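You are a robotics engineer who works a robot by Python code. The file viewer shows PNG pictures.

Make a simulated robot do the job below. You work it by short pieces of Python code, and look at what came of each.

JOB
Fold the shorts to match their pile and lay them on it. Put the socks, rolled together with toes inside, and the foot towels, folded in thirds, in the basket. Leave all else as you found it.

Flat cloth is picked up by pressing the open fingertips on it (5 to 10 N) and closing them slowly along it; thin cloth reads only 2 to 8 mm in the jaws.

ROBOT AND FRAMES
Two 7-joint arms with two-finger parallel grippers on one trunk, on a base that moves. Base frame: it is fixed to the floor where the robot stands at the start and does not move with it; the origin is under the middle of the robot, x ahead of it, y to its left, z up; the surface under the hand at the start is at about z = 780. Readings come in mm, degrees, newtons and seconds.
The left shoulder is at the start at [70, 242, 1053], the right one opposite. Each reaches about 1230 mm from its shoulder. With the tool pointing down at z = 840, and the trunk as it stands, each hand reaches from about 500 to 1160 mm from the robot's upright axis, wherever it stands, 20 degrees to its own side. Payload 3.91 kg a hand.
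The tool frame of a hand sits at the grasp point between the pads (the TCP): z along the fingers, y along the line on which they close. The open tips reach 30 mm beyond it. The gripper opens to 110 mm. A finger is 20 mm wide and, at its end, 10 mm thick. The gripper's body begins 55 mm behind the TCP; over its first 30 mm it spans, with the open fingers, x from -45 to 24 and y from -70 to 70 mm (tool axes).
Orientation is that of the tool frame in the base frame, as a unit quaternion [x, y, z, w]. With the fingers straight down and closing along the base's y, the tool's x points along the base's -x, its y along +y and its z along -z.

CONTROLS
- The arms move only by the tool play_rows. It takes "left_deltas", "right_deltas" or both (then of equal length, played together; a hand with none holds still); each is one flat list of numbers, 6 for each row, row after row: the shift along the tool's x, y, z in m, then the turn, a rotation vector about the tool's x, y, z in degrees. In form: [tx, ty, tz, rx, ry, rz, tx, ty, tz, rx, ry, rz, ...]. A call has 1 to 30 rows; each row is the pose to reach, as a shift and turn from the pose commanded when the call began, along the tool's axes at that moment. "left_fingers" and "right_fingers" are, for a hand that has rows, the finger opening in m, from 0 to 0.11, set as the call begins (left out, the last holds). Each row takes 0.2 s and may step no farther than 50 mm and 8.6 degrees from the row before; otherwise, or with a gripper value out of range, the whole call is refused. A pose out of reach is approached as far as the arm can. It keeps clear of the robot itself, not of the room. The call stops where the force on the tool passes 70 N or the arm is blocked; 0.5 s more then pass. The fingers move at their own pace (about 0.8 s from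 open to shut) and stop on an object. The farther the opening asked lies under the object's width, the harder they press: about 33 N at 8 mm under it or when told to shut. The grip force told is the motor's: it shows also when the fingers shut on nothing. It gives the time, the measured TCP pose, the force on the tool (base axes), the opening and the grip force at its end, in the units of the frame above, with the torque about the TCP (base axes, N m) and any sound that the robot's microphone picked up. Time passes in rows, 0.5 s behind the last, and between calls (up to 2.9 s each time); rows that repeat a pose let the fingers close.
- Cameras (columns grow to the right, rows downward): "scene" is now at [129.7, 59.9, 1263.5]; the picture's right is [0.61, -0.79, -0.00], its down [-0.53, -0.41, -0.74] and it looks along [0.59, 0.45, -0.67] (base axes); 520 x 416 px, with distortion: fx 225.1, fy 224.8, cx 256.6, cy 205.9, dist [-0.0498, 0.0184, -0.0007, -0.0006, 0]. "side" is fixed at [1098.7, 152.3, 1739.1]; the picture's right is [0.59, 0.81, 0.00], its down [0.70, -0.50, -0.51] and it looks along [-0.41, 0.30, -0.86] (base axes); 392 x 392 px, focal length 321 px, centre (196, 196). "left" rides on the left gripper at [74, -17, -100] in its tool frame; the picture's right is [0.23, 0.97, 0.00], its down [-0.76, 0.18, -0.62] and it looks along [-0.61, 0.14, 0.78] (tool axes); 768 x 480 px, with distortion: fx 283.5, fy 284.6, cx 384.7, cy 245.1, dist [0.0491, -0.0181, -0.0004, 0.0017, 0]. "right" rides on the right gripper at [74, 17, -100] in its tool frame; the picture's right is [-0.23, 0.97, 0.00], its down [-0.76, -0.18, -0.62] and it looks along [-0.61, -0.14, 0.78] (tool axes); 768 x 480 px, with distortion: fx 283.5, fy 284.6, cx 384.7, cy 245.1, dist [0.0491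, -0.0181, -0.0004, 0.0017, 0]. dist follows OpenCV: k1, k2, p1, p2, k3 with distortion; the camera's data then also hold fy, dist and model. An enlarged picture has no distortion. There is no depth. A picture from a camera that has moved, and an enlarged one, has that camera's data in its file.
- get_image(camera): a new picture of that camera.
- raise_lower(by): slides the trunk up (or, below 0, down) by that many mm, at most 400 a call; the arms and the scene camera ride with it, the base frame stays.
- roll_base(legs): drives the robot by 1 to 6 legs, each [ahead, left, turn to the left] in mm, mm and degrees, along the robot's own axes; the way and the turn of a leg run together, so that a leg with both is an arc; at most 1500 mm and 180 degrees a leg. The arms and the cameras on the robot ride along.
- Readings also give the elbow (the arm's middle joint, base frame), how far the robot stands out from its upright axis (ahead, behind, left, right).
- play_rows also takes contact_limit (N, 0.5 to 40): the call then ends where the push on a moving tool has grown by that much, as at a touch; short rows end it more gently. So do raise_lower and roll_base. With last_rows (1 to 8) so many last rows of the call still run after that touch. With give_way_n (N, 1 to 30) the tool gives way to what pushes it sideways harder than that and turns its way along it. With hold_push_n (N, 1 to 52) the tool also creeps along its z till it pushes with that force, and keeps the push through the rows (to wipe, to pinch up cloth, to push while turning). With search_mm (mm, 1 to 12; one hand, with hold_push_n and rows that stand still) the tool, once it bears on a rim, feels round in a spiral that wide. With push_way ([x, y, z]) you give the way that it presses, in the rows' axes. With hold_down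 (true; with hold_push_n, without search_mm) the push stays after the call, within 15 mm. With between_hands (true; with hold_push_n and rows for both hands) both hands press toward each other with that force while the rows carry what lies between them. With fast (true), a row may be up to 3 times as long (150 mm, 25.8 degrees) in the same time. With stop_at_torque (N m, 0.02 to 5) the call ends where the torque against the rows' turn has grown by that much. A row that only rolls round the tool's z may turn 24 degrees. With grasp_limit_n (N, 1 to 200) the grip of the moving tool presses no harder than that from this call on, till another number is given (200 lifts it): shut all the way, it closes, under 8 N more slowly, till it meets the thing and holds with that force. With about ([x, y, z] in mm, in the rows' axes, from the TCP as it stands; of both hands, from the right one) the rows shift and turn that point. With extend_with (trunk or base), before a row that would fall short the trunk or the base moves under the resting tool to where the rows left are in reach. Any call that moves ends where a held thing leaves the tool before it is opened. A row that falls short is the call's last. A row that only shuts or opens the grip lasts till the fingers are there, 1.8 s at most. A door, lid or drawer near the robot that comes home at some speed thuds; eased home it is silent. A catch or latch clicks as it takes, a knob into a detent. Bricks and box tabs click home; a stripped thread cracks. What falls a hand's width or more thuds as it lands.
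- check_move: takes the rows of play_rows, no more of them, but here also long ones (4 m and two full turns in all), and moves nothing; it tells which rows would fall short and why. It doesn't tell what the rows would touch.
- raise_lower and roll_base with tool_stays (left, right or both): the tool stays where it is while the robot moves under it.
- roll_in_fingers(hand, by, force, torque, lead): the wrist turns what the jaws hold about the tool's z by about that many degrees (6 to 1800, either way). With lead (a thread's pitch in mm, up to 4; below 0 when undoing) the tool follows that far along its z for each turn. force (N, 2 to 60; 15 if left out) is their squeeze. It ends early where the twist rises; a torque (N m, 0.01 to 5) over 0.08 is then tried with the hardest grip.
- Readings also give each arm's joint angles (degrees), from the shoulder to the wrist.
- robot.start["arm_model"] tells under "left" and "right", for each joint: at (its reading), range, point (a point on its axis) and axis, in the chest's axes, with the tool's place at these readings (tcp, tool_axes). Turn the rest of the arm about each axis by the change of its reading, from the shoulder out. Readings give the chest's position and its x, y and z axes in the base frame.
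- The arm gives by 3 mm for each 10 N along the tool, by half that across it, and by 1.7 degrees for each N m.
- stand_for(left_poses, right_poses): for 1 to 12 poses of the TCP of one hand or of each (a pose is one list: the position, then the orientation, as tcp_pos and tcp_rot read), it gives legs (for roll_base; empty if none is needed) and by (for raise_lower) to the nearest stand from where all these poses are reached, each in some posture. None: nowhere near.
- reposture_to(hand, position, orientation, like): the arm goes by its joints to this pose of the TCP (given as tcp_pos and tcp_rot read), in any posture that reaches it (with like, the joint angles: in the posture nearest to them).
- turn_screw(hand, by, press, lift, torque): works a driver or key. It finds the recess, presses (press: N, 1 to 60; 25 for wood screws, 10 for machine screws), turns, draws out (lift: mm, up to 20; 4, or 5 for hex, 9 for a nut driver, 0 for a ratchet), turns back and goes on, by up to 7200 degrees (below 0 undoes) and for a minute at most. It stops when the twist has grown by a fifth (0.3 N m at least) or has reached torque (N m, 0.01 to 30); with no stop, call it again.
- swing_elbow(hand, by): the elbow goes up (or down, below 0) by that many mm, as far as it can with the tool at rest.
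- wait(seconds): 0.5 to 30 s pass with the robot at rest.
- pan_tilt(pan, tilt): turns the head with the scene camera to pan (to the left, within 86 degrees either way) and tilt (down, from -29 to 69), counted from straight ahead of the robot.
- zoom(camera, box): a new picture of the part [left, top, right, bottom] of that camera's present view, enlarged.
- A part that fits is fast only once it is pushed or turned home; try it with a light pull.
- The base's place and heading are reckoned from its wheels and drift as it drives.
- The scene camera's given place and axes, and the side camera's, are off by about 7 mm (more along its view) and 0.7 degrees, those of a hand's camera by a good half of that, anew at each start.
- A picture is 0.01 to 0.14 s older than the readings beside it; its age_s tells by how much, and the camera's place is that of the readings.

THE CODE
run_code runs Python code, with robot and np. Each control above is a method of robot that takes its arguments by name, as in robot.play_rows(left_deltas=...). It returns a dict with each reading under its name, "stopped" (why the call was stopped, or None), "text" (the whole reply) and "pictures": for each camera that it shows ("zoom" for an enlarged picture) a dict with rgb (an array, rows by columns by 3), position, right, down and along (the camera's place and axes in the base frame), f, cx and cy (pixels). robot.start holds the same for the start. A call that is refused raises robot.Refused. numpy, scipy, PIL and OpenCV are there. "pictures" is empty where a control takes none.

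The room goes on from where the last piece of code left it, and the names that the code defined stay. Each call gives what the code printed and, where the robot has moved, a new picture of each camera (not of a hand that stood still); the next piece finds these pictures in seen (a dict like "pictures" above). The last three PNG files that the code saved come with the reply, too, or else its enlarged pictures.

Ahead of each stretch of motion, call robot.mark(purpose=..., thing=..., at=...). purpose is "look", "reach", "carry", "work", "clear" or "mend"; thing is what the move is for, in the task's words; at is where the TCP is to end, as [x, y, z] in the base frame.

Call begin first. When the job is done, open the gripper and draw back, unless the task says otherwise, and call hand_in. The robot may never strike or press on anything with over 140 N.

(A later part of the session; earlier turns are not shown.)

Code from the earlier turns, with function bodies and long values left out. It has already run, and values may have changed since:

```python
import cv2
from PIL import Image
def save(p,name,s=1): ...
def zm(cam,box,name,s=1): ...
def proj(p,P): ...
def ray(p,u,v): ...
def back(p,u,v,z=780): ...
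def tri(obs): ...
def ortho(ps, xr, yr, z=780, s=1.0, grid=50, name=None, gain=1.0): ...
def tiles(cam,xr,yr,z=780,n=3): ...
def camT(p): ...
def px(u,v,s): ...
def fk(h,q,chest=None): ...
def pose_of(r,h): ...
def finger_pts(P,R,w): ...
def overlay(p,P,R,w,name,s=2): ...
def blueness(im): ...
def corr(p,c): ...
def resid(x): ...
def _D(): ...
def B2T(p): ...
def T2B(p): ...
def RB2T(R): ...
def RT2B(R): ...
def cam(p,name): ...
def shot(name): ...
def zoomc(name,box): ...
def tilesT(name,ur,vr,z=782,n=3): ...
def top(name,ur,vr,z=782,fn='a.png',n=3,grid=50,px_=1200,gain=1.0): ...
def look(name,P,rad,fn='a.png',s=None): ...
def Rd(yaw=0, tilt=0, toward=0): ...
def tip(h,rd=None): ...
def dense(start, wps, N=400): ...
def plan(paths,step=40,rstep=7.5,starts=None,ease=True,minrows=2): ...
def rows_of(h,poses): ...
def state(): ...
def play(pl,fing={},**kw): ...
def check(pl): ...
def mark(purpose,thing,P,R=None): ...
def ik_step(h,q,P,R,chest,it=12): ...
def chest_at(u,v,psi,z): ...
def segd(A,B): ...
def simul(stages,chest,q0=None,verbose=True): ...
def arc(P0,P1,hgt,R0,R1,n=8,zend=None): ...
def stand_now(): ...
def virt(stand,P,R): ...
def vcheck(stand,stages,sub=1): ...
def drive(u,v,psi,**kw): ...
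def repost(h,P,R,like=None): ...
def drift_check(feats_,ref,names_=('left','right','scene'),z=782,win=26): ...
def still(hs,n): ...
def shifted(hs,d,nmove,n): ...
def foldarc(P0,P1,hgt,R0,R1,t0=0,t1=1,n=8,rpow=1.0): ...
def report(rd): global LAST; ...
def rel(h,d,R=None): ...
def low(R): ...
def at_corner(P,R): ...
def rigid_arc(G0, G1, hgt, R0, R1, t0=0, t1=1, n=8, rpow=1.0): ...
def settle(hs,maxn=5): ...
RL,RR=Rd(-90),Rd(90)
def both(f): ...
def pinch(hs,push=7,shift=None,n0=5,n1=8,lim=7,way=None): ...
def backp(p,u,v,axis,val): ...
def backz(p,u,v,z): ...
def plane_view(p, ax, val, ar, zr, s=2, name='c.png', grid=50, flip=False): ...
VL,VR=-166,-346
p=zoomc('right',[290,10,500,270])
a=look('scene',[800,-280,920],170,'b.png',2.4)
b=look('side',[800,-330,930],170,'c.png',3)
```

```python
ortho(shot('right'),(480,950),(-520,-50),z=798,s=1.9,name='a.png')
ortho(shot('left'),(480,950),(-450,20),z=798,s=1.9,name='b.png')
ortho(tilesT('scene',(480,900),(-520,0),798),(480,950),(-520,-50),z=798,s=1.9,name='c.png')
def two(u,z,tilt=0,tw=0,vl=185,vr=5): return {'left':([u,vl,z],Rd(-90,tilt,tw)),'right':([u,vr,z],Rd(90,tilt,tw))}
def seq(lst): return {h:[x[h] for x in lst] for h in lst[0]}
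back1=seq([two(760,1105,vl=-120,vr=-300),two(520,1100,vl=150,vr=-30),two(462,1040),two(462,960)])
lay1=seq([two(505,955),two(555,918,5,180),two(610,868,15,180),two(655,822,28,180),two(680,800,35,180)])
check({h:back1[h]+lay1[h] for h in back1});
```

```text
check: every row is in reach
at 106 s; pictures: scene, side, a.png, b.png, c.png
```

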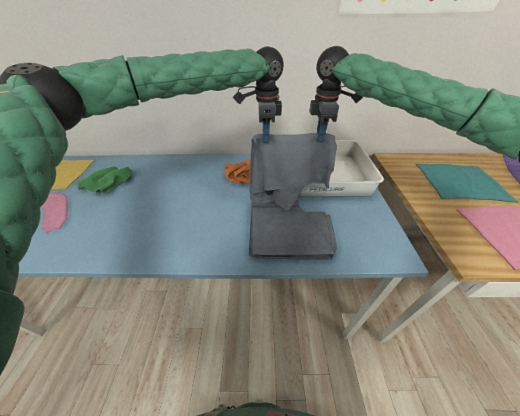

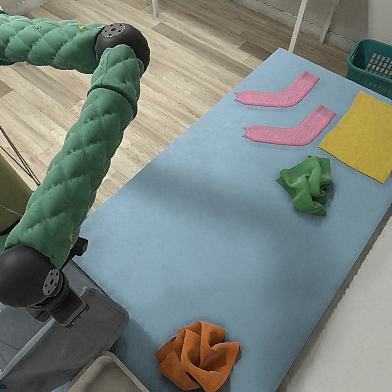

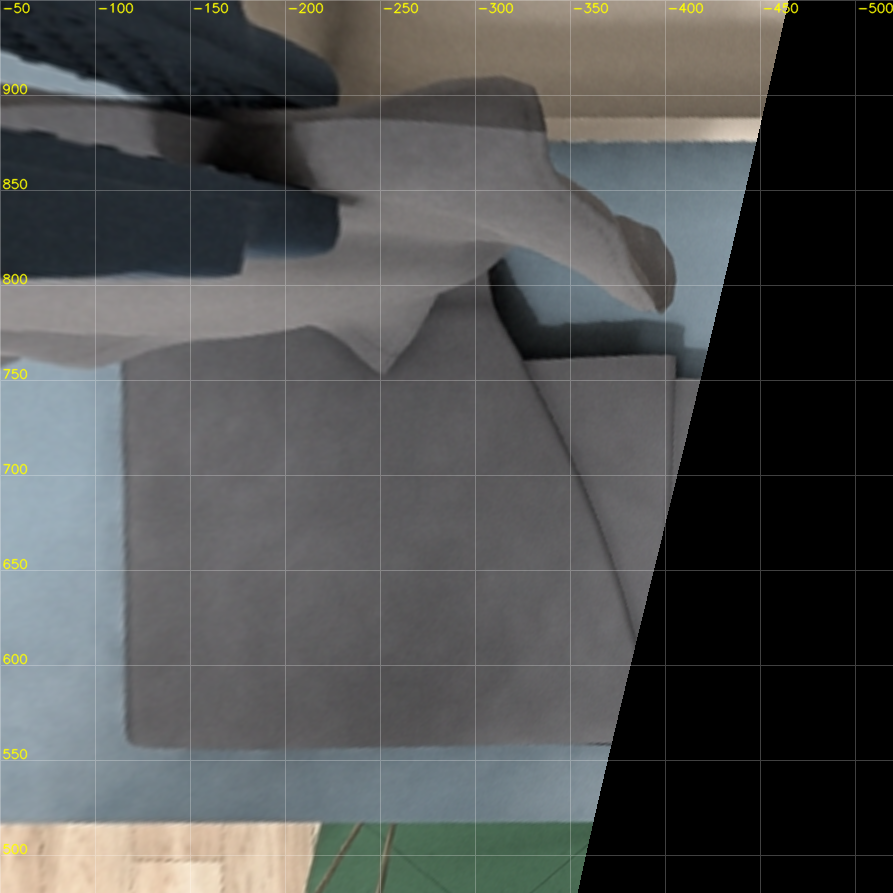

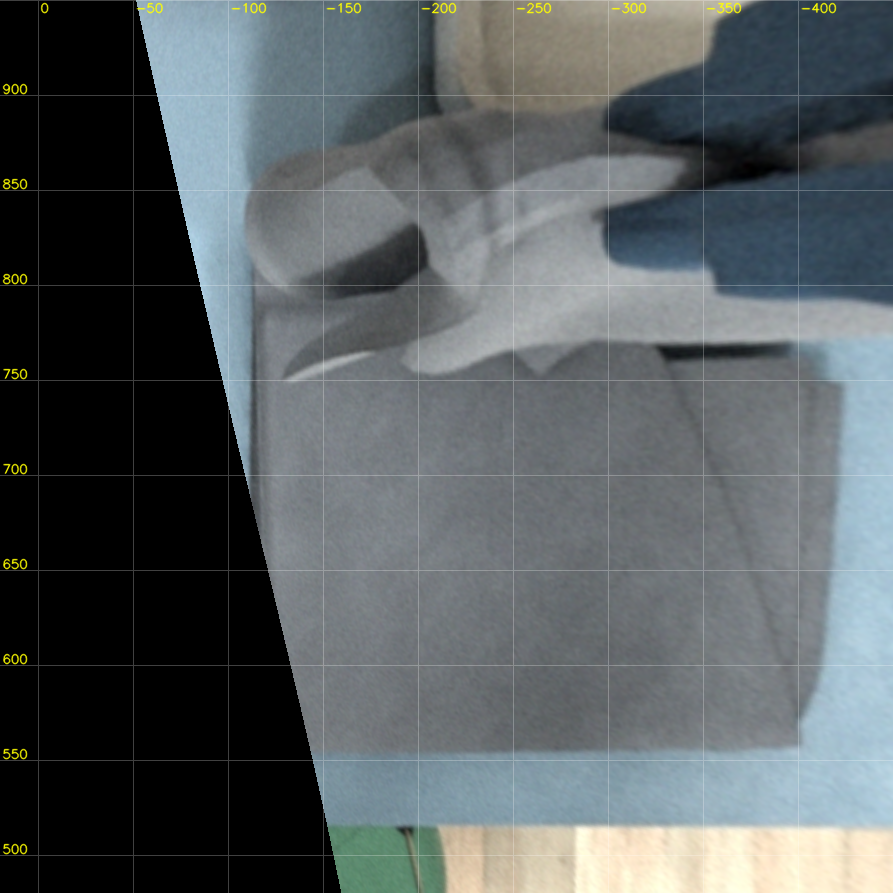

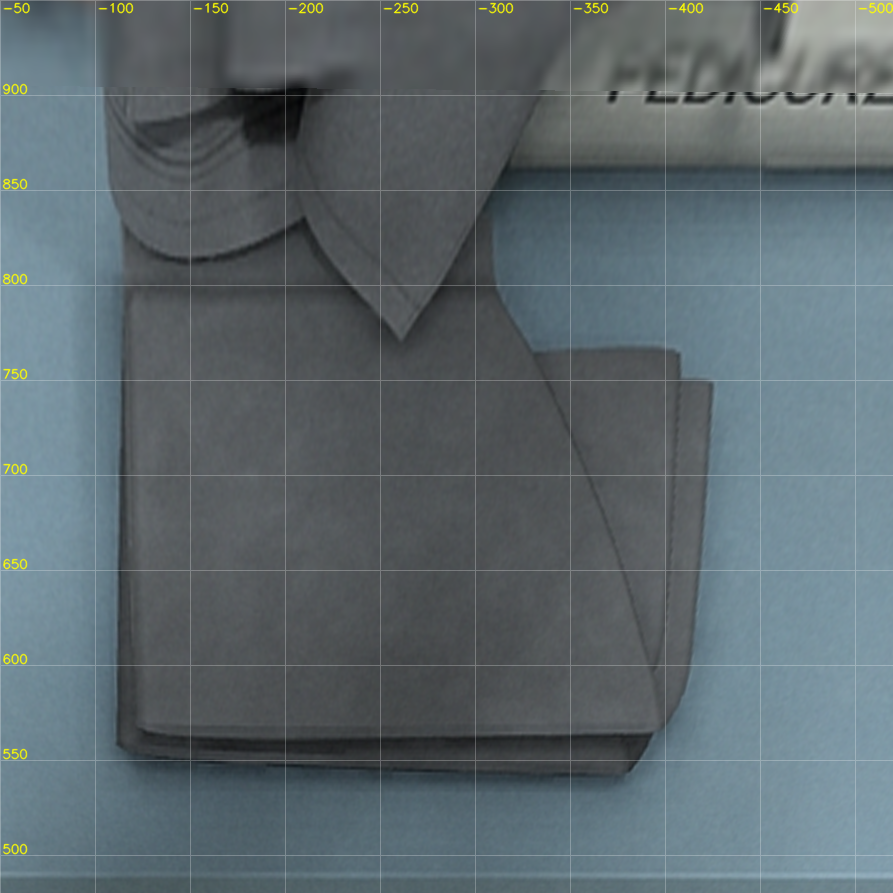

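```python
mark('mend','shorts',[680,185,800],Rd(-90,35,180))
play(plan(back1,step=30)); state()
a=look('scene',[462,90,830],220,'a.png',2.2); b=look('side',[480,90,830],200,'b.png',2.8)
```

```text
left tip [462.8 185.6 959. ] z [0.0, 0.0, -1.0] y [1.0, 0.0, 0.0] w 6.3 gf 30.1 F [-0.  -0.1 -2.2] q [98, 76, -101, 142, 88, -86, -24] elb [213, 619, 1219]
right tip [462.6   6.3 960.5] z [-0.0, -0.0, -1.0] y [-1.0, -0.0, 0.0] w 11.8 gf 22.2 F [-0.1 -0.1 -0.7] q [89, 15, -92, 124, 88, -89, 19] elb [578, -482, 1195]
at 112 s; pictures: scene, right, left, side, a.png, b.png
```

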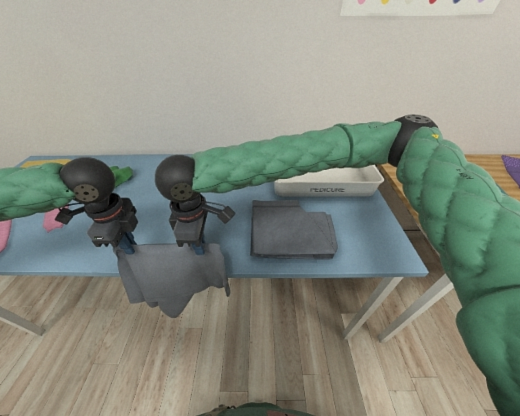

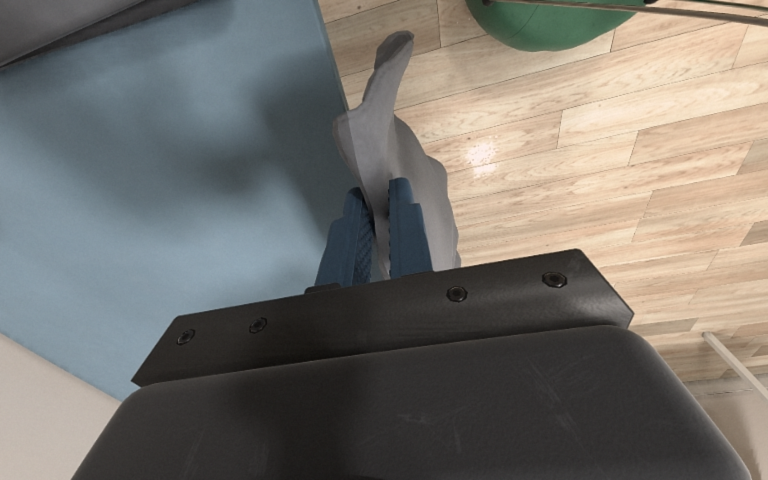

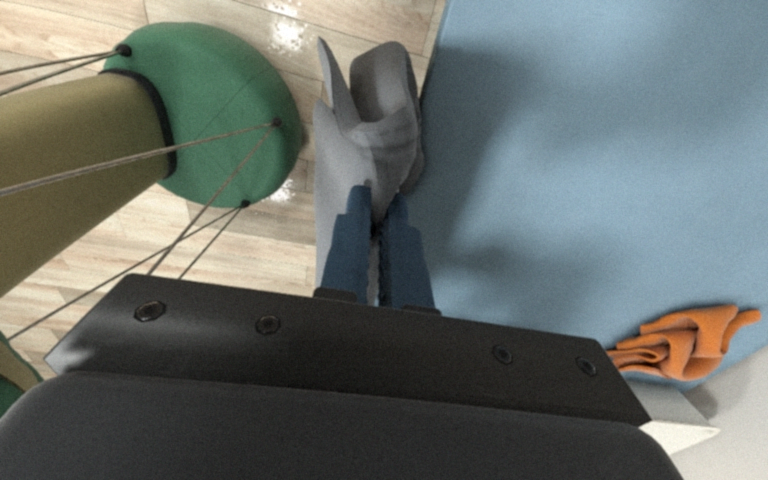

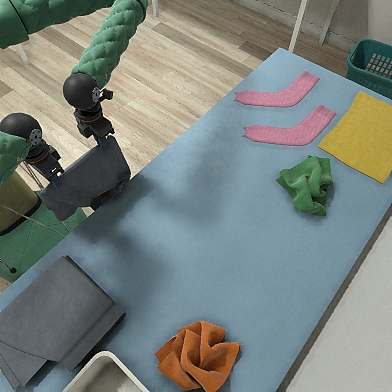

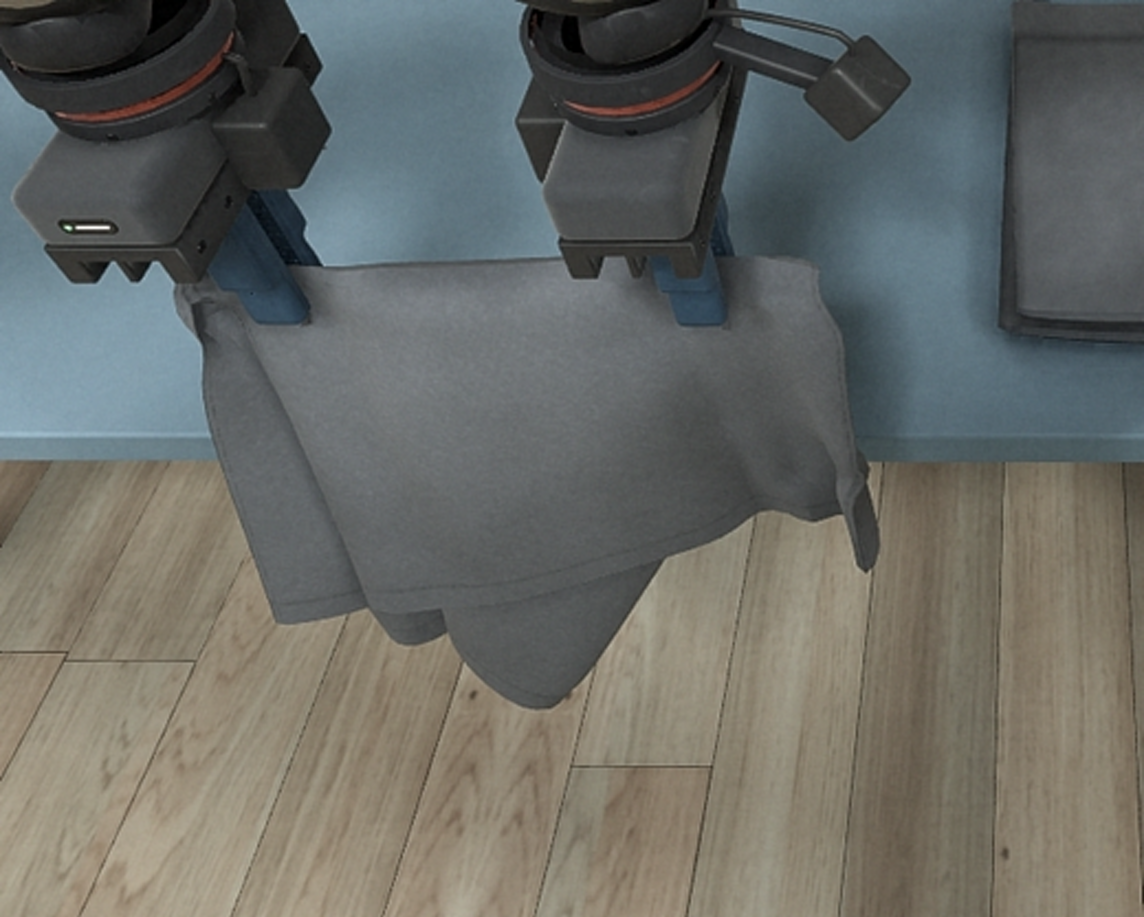

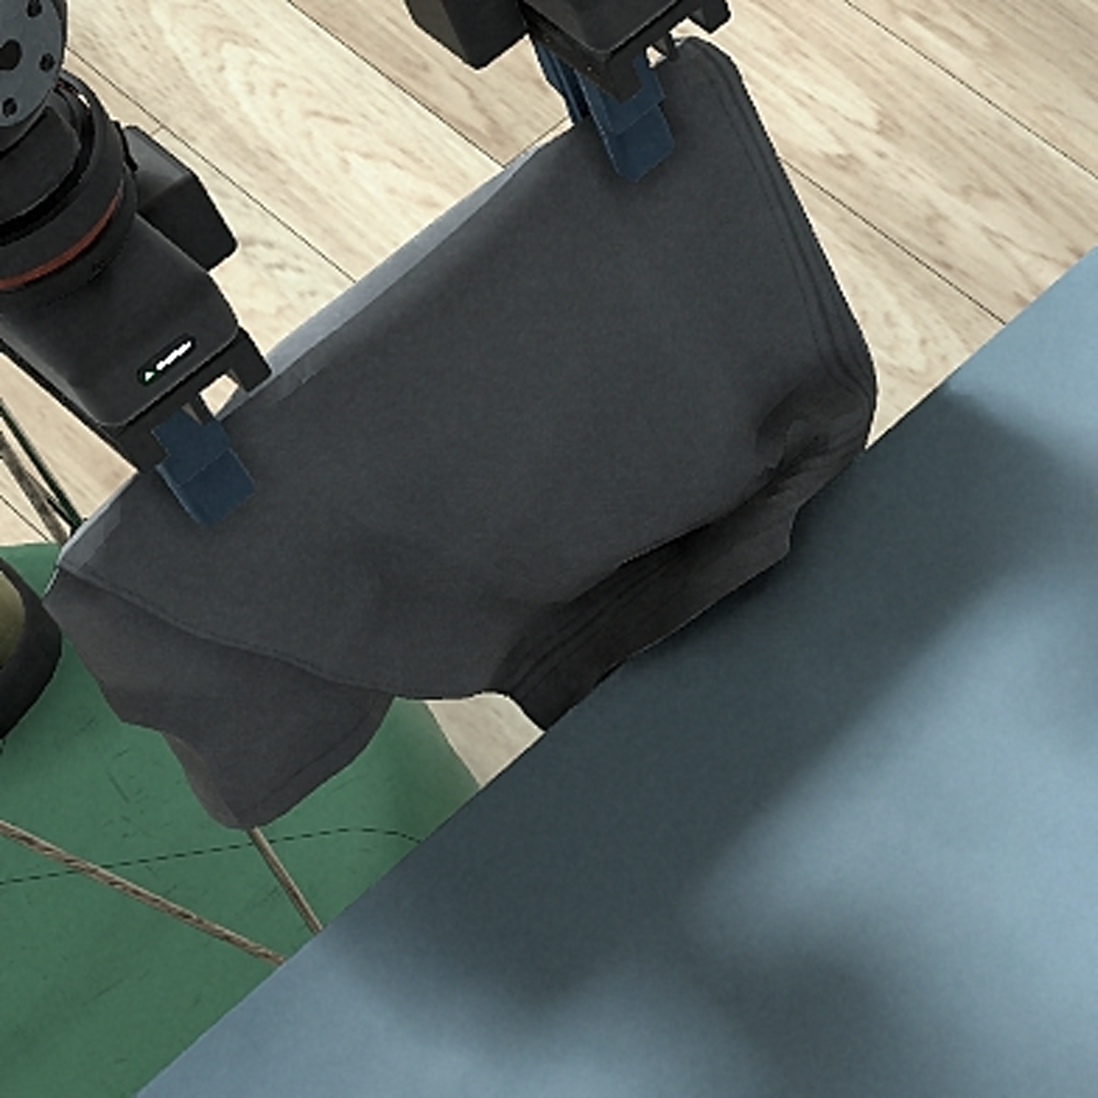

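```python
play(plan(seq([two(425,965,15,180)]),step=15,rstep=5)); report(robot.wait(seconds=0.5)); state()
a=look('scene',[440,90,830],220,'a.png',2.2); b=look('side',[460,90,830],200,'b.png',2.8)
```

```text
left tip [425.2 185.5 965.1] z [-0.25, -0.0, -0.97] y [0.97, -0.0, -0.25] w 6.3 gf 29.8 F [-0.5  0.7 -1.7] q [98, 75, -102, 139, 101, -92, -26] elb [224, 615, 1223]
right tip [425.7   5.3 965.4] z [-0.26, 0.0, -0.97] y [-0.97, 0.0, 0.26] w 11.8 gf 23.8 F [ 0.3 -0.2 -0.7] q [85, 15, -88, 122, 100, -88, 16] elb [575, -489, 1161]
at 116 s; pictures: scene, right, left, side, a.png, b.png
```

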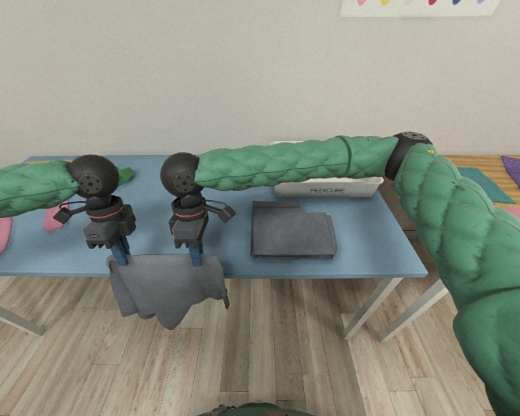

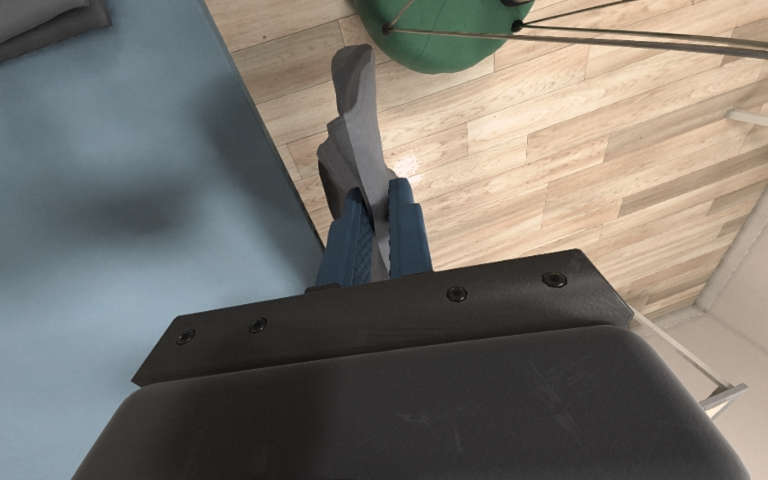

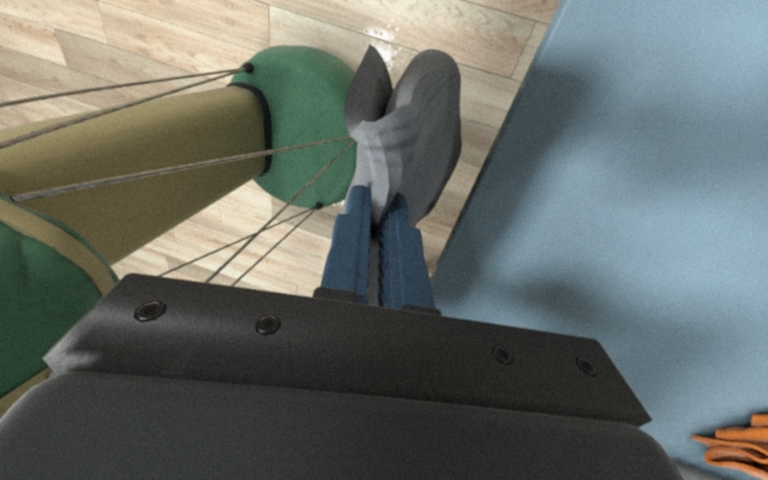

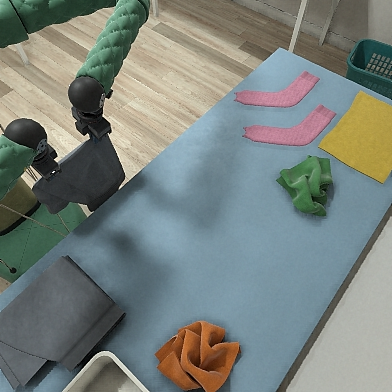

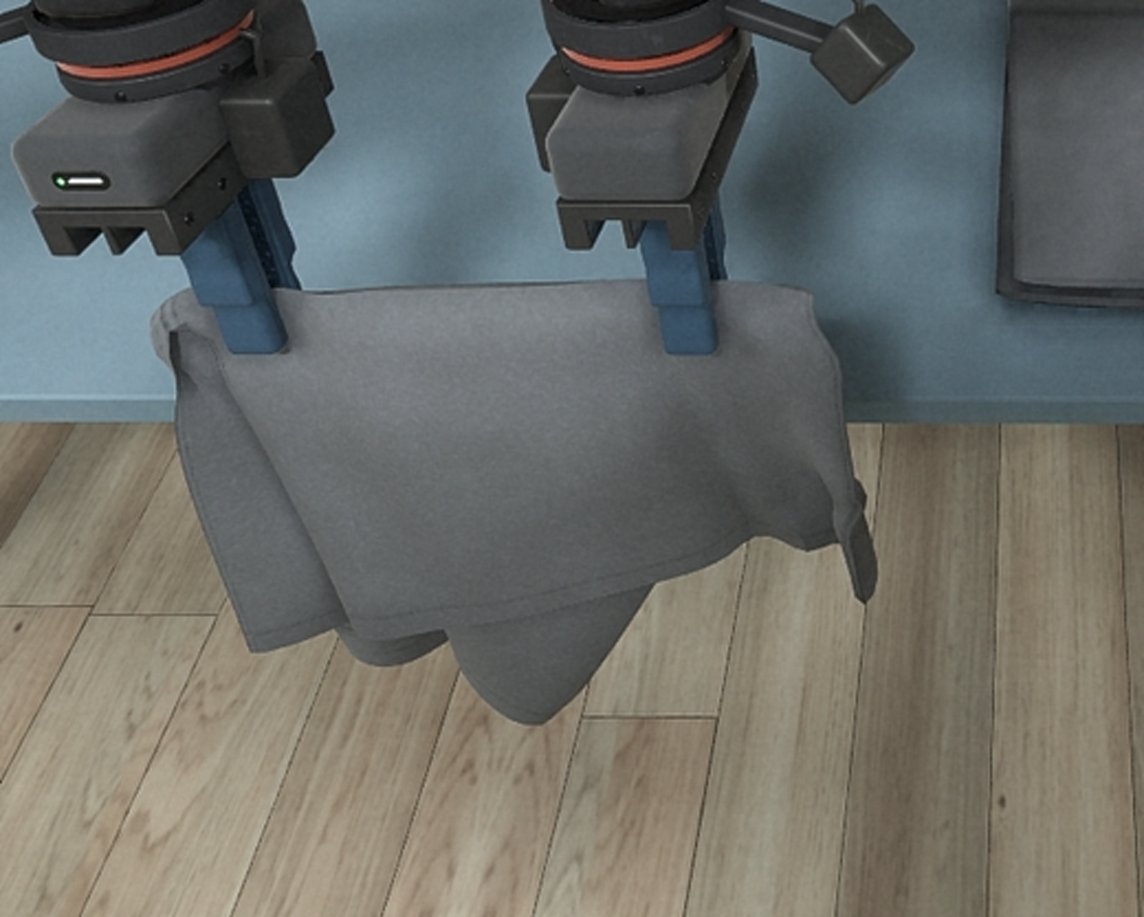

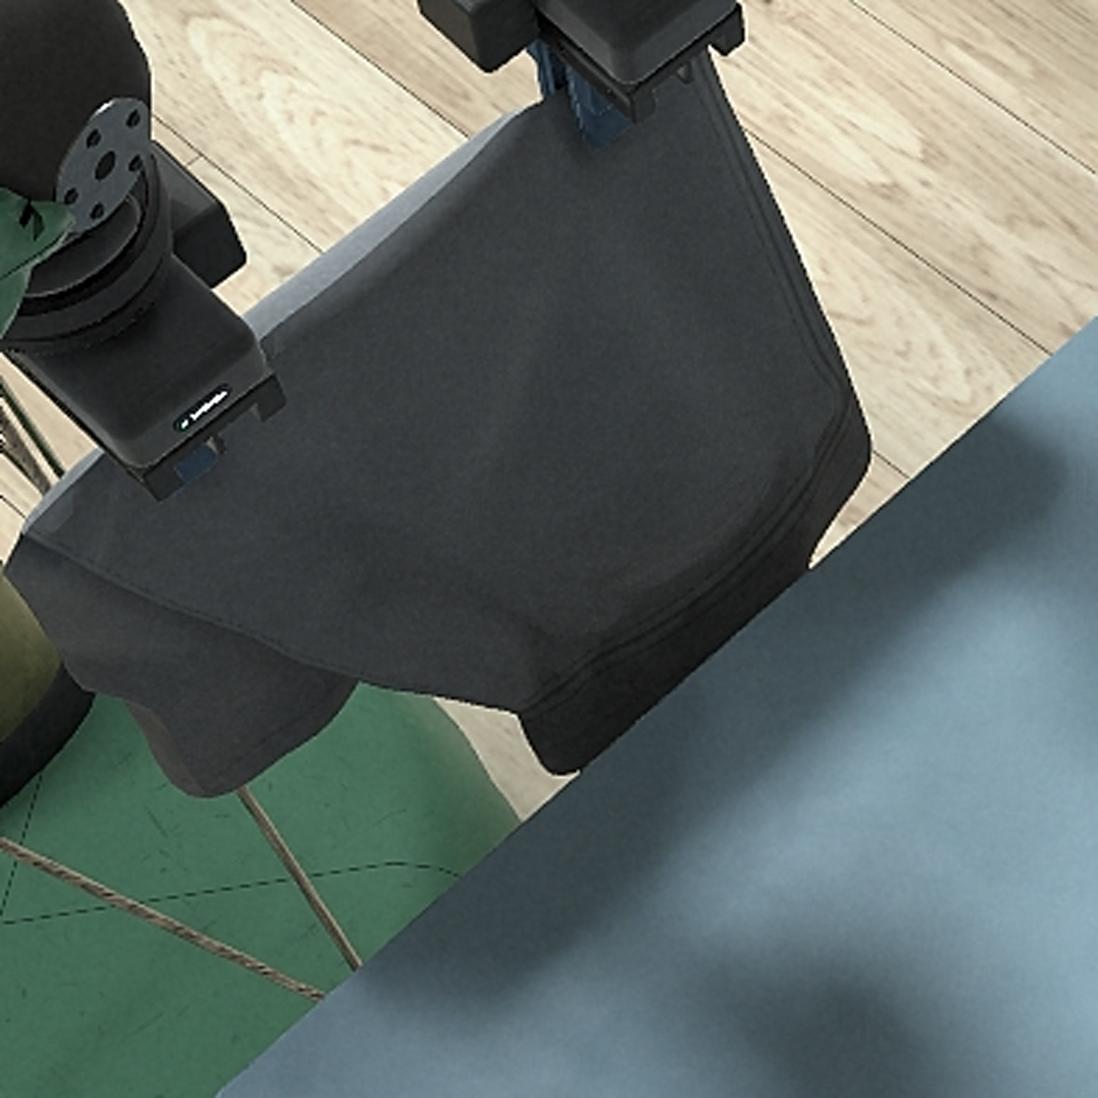

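```python
lay1=seq([two(500,958,15,180),two(555,918,18,180),two(610,868,22,180),two(655,824,28,180),two(678,804,32,180)])
play(plan(lay1,step=20)); state()
a=look('scene',[560,90,790],220,'a.png',2.2); top('side',(400,800),(-150,330),fn='b.png',px_=1000,z=788);
```

```text
left tip [676.2 184.5 803.7] z [-0.54, -0.0, -0.84] y [0.84, -0.0, -0.54] w 6.3 gf 30.5 F [-3.5  1.7 -0.1] q [86, 49, -107, 93, 108, -94, -48] elb [426, 489, 1170]
right tip [677.1   4.7 803.8] z [-0.53, 0.0, -0.85] y [-0.85, -0.0, 0.53] w 3.9 gf 28.3 F [ 0.2  0.1 -0.5] q [76, 11, -91, 78, 106, -95, -22] elb [566, -445, 1068]
b.png scale 2.083
at 121 s; pictures: scene, right, left, side, a.png, b.png
```

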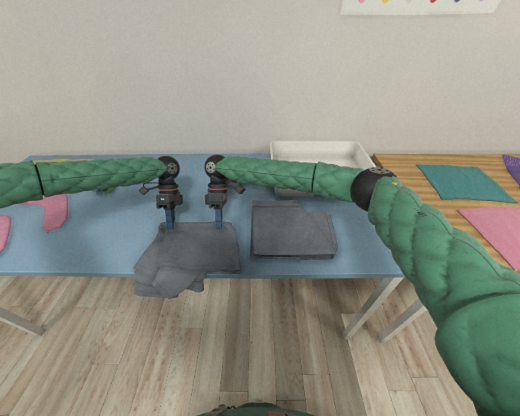

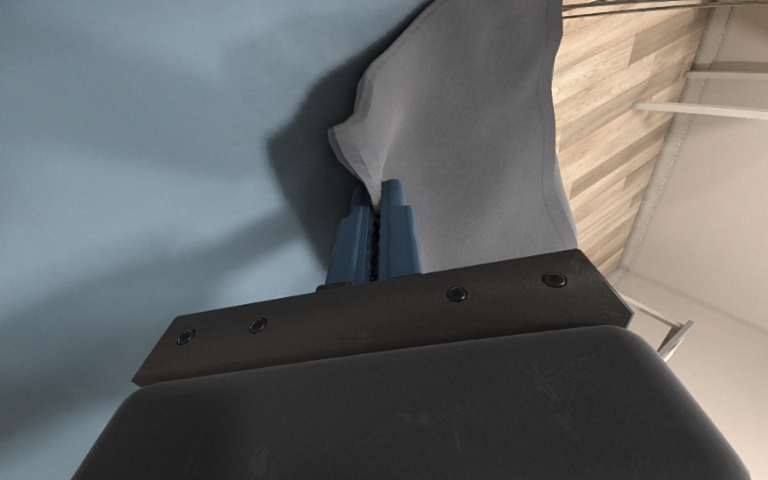

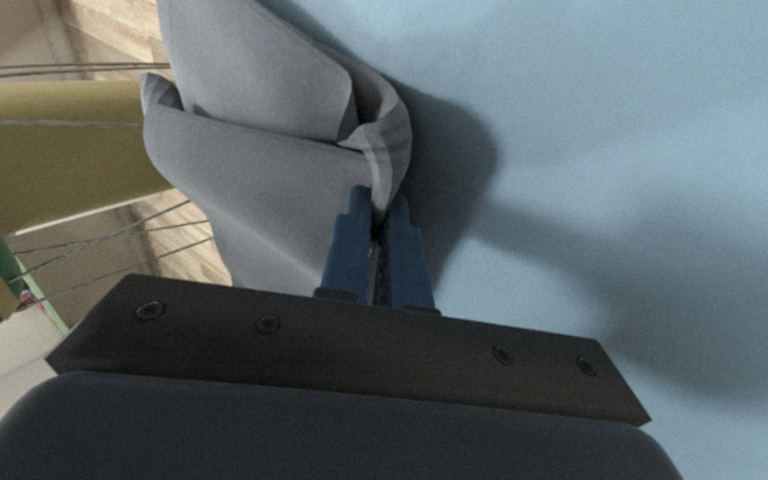

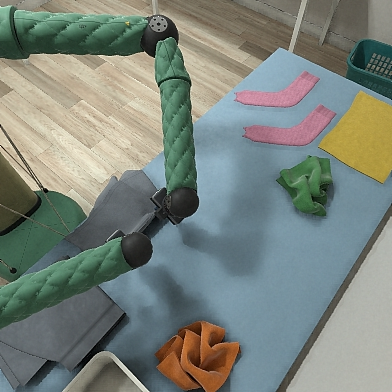

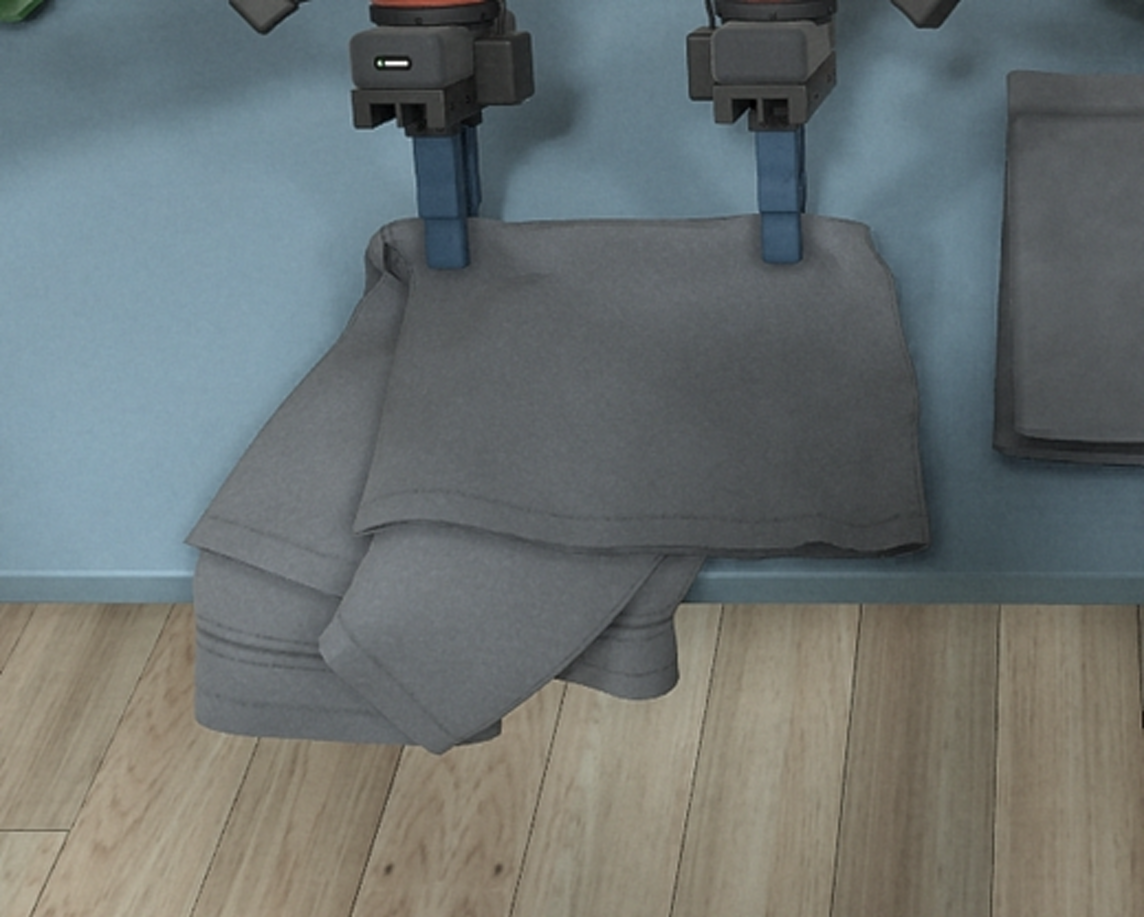

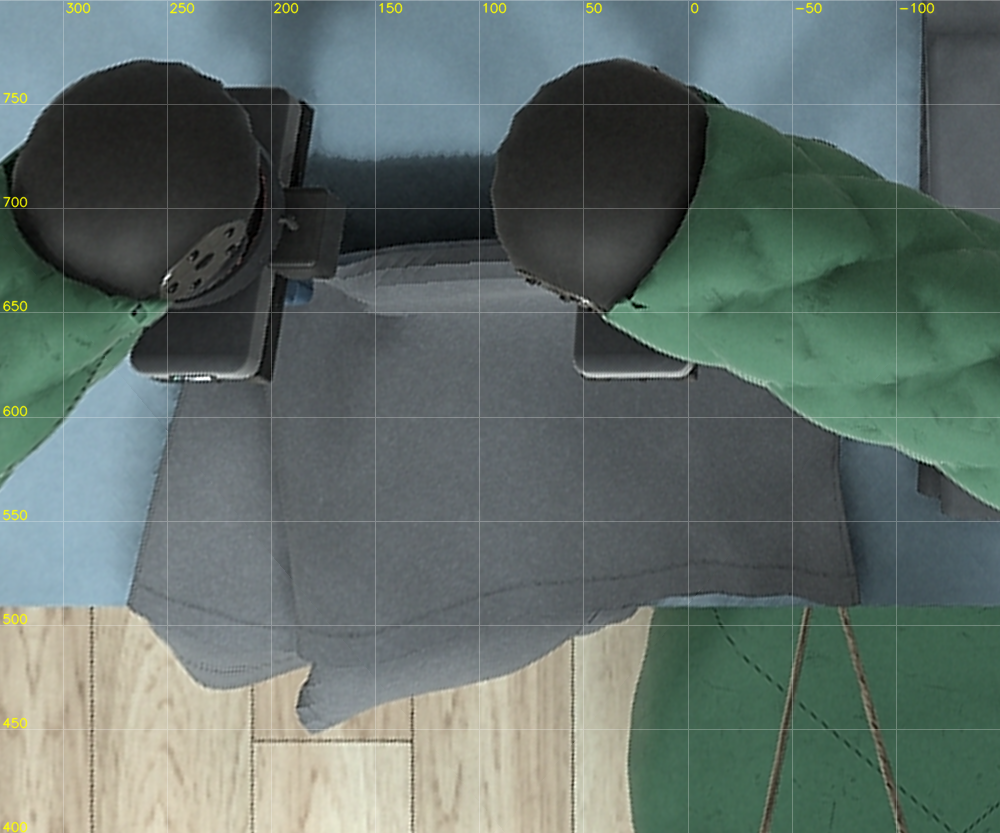

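```python
a=look('scene',[490,130,770],140,'a.png',2.4)
b=look('side',[490,130,780],150,'b.png',2.8)
p=zoomc('left',[100,0,420,260]); save(p,'c.png',1.5)
```

```text
at 121 s; pictures: a.png, b.png, c.png
```

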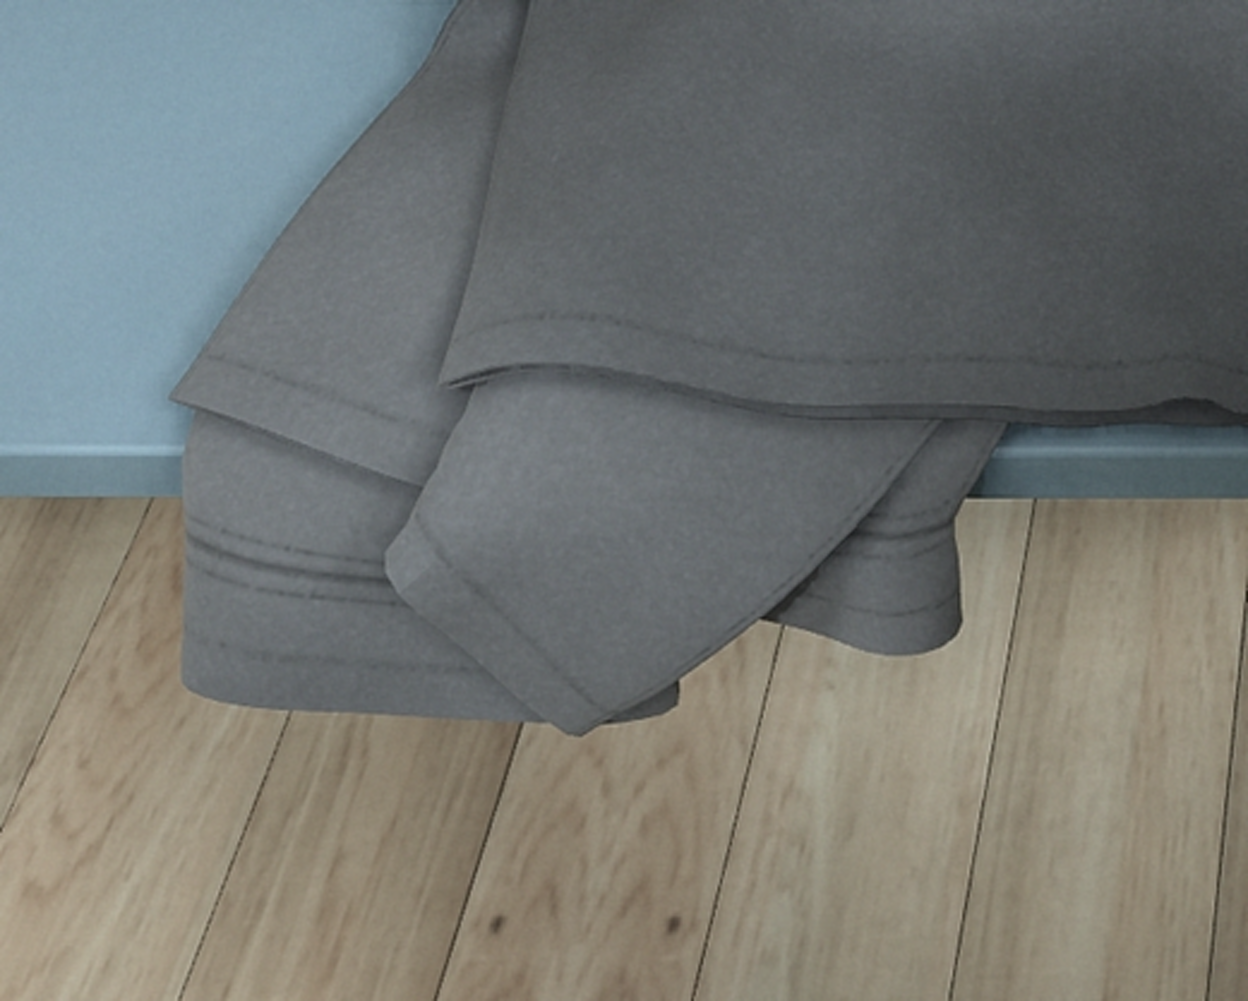

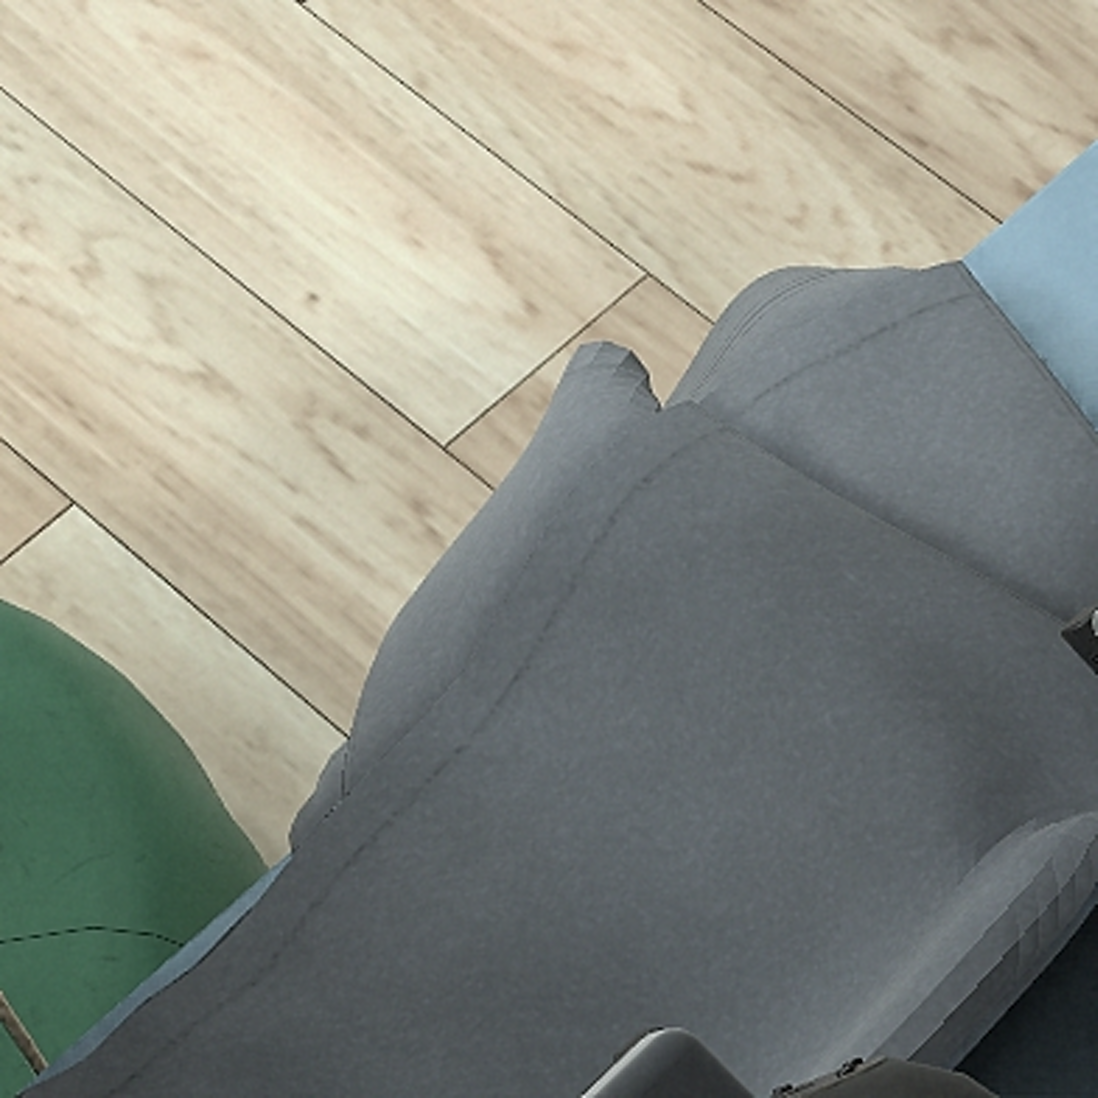

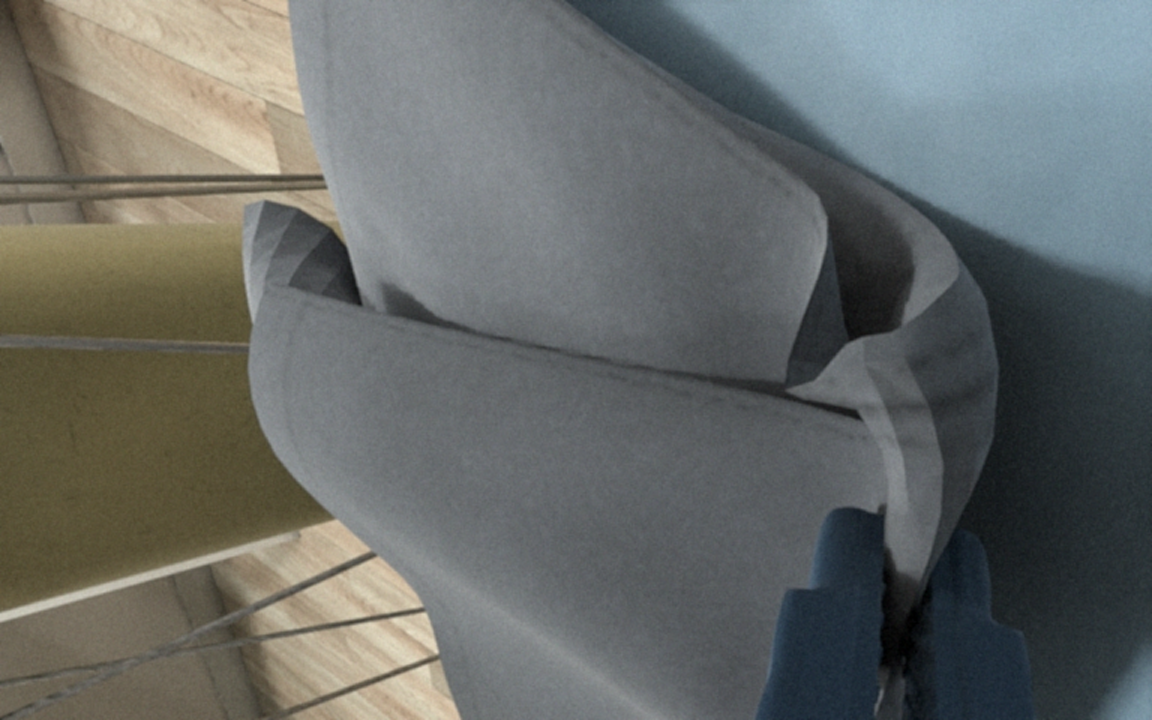

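```python
for nm,(u,v) in dict(loop=(185,690),baseend=(680,700),flapend=(960,630),flapb=(890,655),legc=(580,737),seamL=(190,540),seamR=(950,525)).items():
    print(nm,[backp(a,u,v,0,uu) for uu in (465,490)])
def two2(ul,z,tilt,tw=0,vl=225,vr=45): return {'left':([ul,vl,z],Rd(-90,tilt,tw)),'right':([ul,vr,z],Rd(90,tilt,tw))}
g1=seq([two(712,804,32,180),two(735,860,25,180),two2(560,900,15),two2(430,820,60),two2(440,780,75),two2(498,778,75)])
g2=seq([two2(520,900,50),two2(700,1200,10),two2(900,1250,0),two2(900,1210,0),two2(700,1040,20),two2(505,795,60)])
check({h:g1[h]+g2[h] for h in g1});
simul([('g1',g1),('g2',g2)],chest_at(*stand_now()));
```

```text
loop [array([465. , 276.2, 703.2]), array([490. , 306.5, 650.5])]
baseend [array([465. , 127.9, 696.9]), array([490. , 147.3, 643.7])]
flapend [array([465. ,  35.4, 741.4]), array([490. ,  48.1, 691.5])]
flapb [array([465. ,  58.7, 725.9]), array([490. ,  73. , 674.9])]
legc [array([465. , 165.1, 671.8]), array([490. , 187.3, 616.8])]
seamL [array([465. , 240.6, 793.3]), array([490. , 268.3, 747.2])]
seamR [array([465. ,  28.3, 801.6]), array([490. ,  40.4, 756.1])]
check: left hand would fall short: row 4, 5, 6, 7, 8 (row 4: joint 4 at its end (1 is at the shoulder); short by 107.0 mm and 28.0 degrees; another posture of the arm reaches the last pose; with extend_with the robot looks for a place from which the rows are in reach)
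right hand would fall short: row 5 (row 5: joint 2, 6 at its end (1 is at the shoulder); short by 12.0 mm and 4.0 degrees; another posture of the arm reaches the last pose; with extend_with the robot looks for a place from which the rows are in reach)
g1 rows 20 err {'left': 92, 'right': 16} gap 180 elbz 1070 {'left': [52, 78, -111, 136, -47, -69, 26], 'right': [93, -21, -140, 116, 30, -112, 65]}
g2 rows 36 err {'left': 41, 'right': 0} gap 180 elbz 1125 {'left': [57, 82, -106, 141, -22, -61, 13], 'right': [96, -14, -132, 120, 36, -99, 59]}
at 121 s; pictures: scene, side
```

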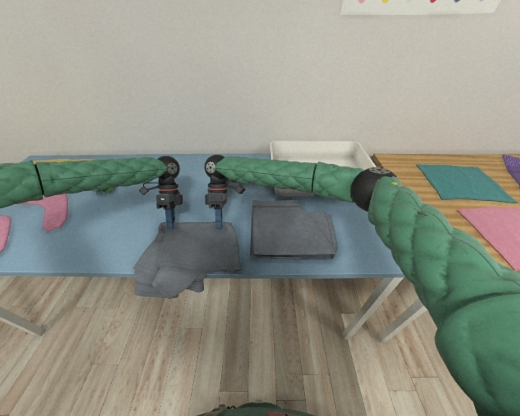

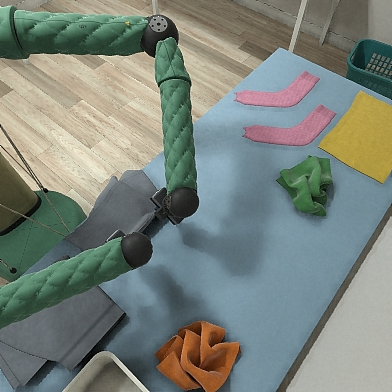

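```python
play(plan(seq([two(710,802,32,180)]),step=12))
mark('clear','shorts',[750,185,880],Rd(-90,25,180))
play({h:[rel(h,[0,0,2]),rel(h,[2,0,6]),rel(h,[10,0,16]),rel(h,[24,0,38]),rel(h,[34,0,66]),rel(h,[38,0,92])] for h in ('left','right')},{'left':28,'right':28},grasp_limit_n=200)
mark('mend','shorts',[498,235,780],Rd(-90,75,0))
drive(-150,110,0); state()
a=look('scene',[520,130,780],200,'a.png',2.4); top('side',(400,800),(-150,330),fn='b.png',px_=1000,z=788);
```

```text
stand [-146.6  106.4    0.1 1202.4]
left tip [629.1 425.4 893. ] z [-0.53, 0.01, -0.85] y [0.85, -0.0, -0.53] w 28.3 gf 0.1 F [-1.2  1.3  0.2] q [92, 45, -105, 85, 112, -101, -51] elb [335, 703, 1207]
right tip [629.2 245.4 893.3] z [-0.53, 0.01, -0.85] y [-0.85, -0.0, 0.53] w 27.9 gf 0.0 F [ 0.2 -0.  -0.4] q [81, 8, -88, 69, 110, -102, -27] elb [458, -176, 1122]
b.png scale 2.083
at 126 s; pictures: scene, right, left, side, a.png, b.png
```

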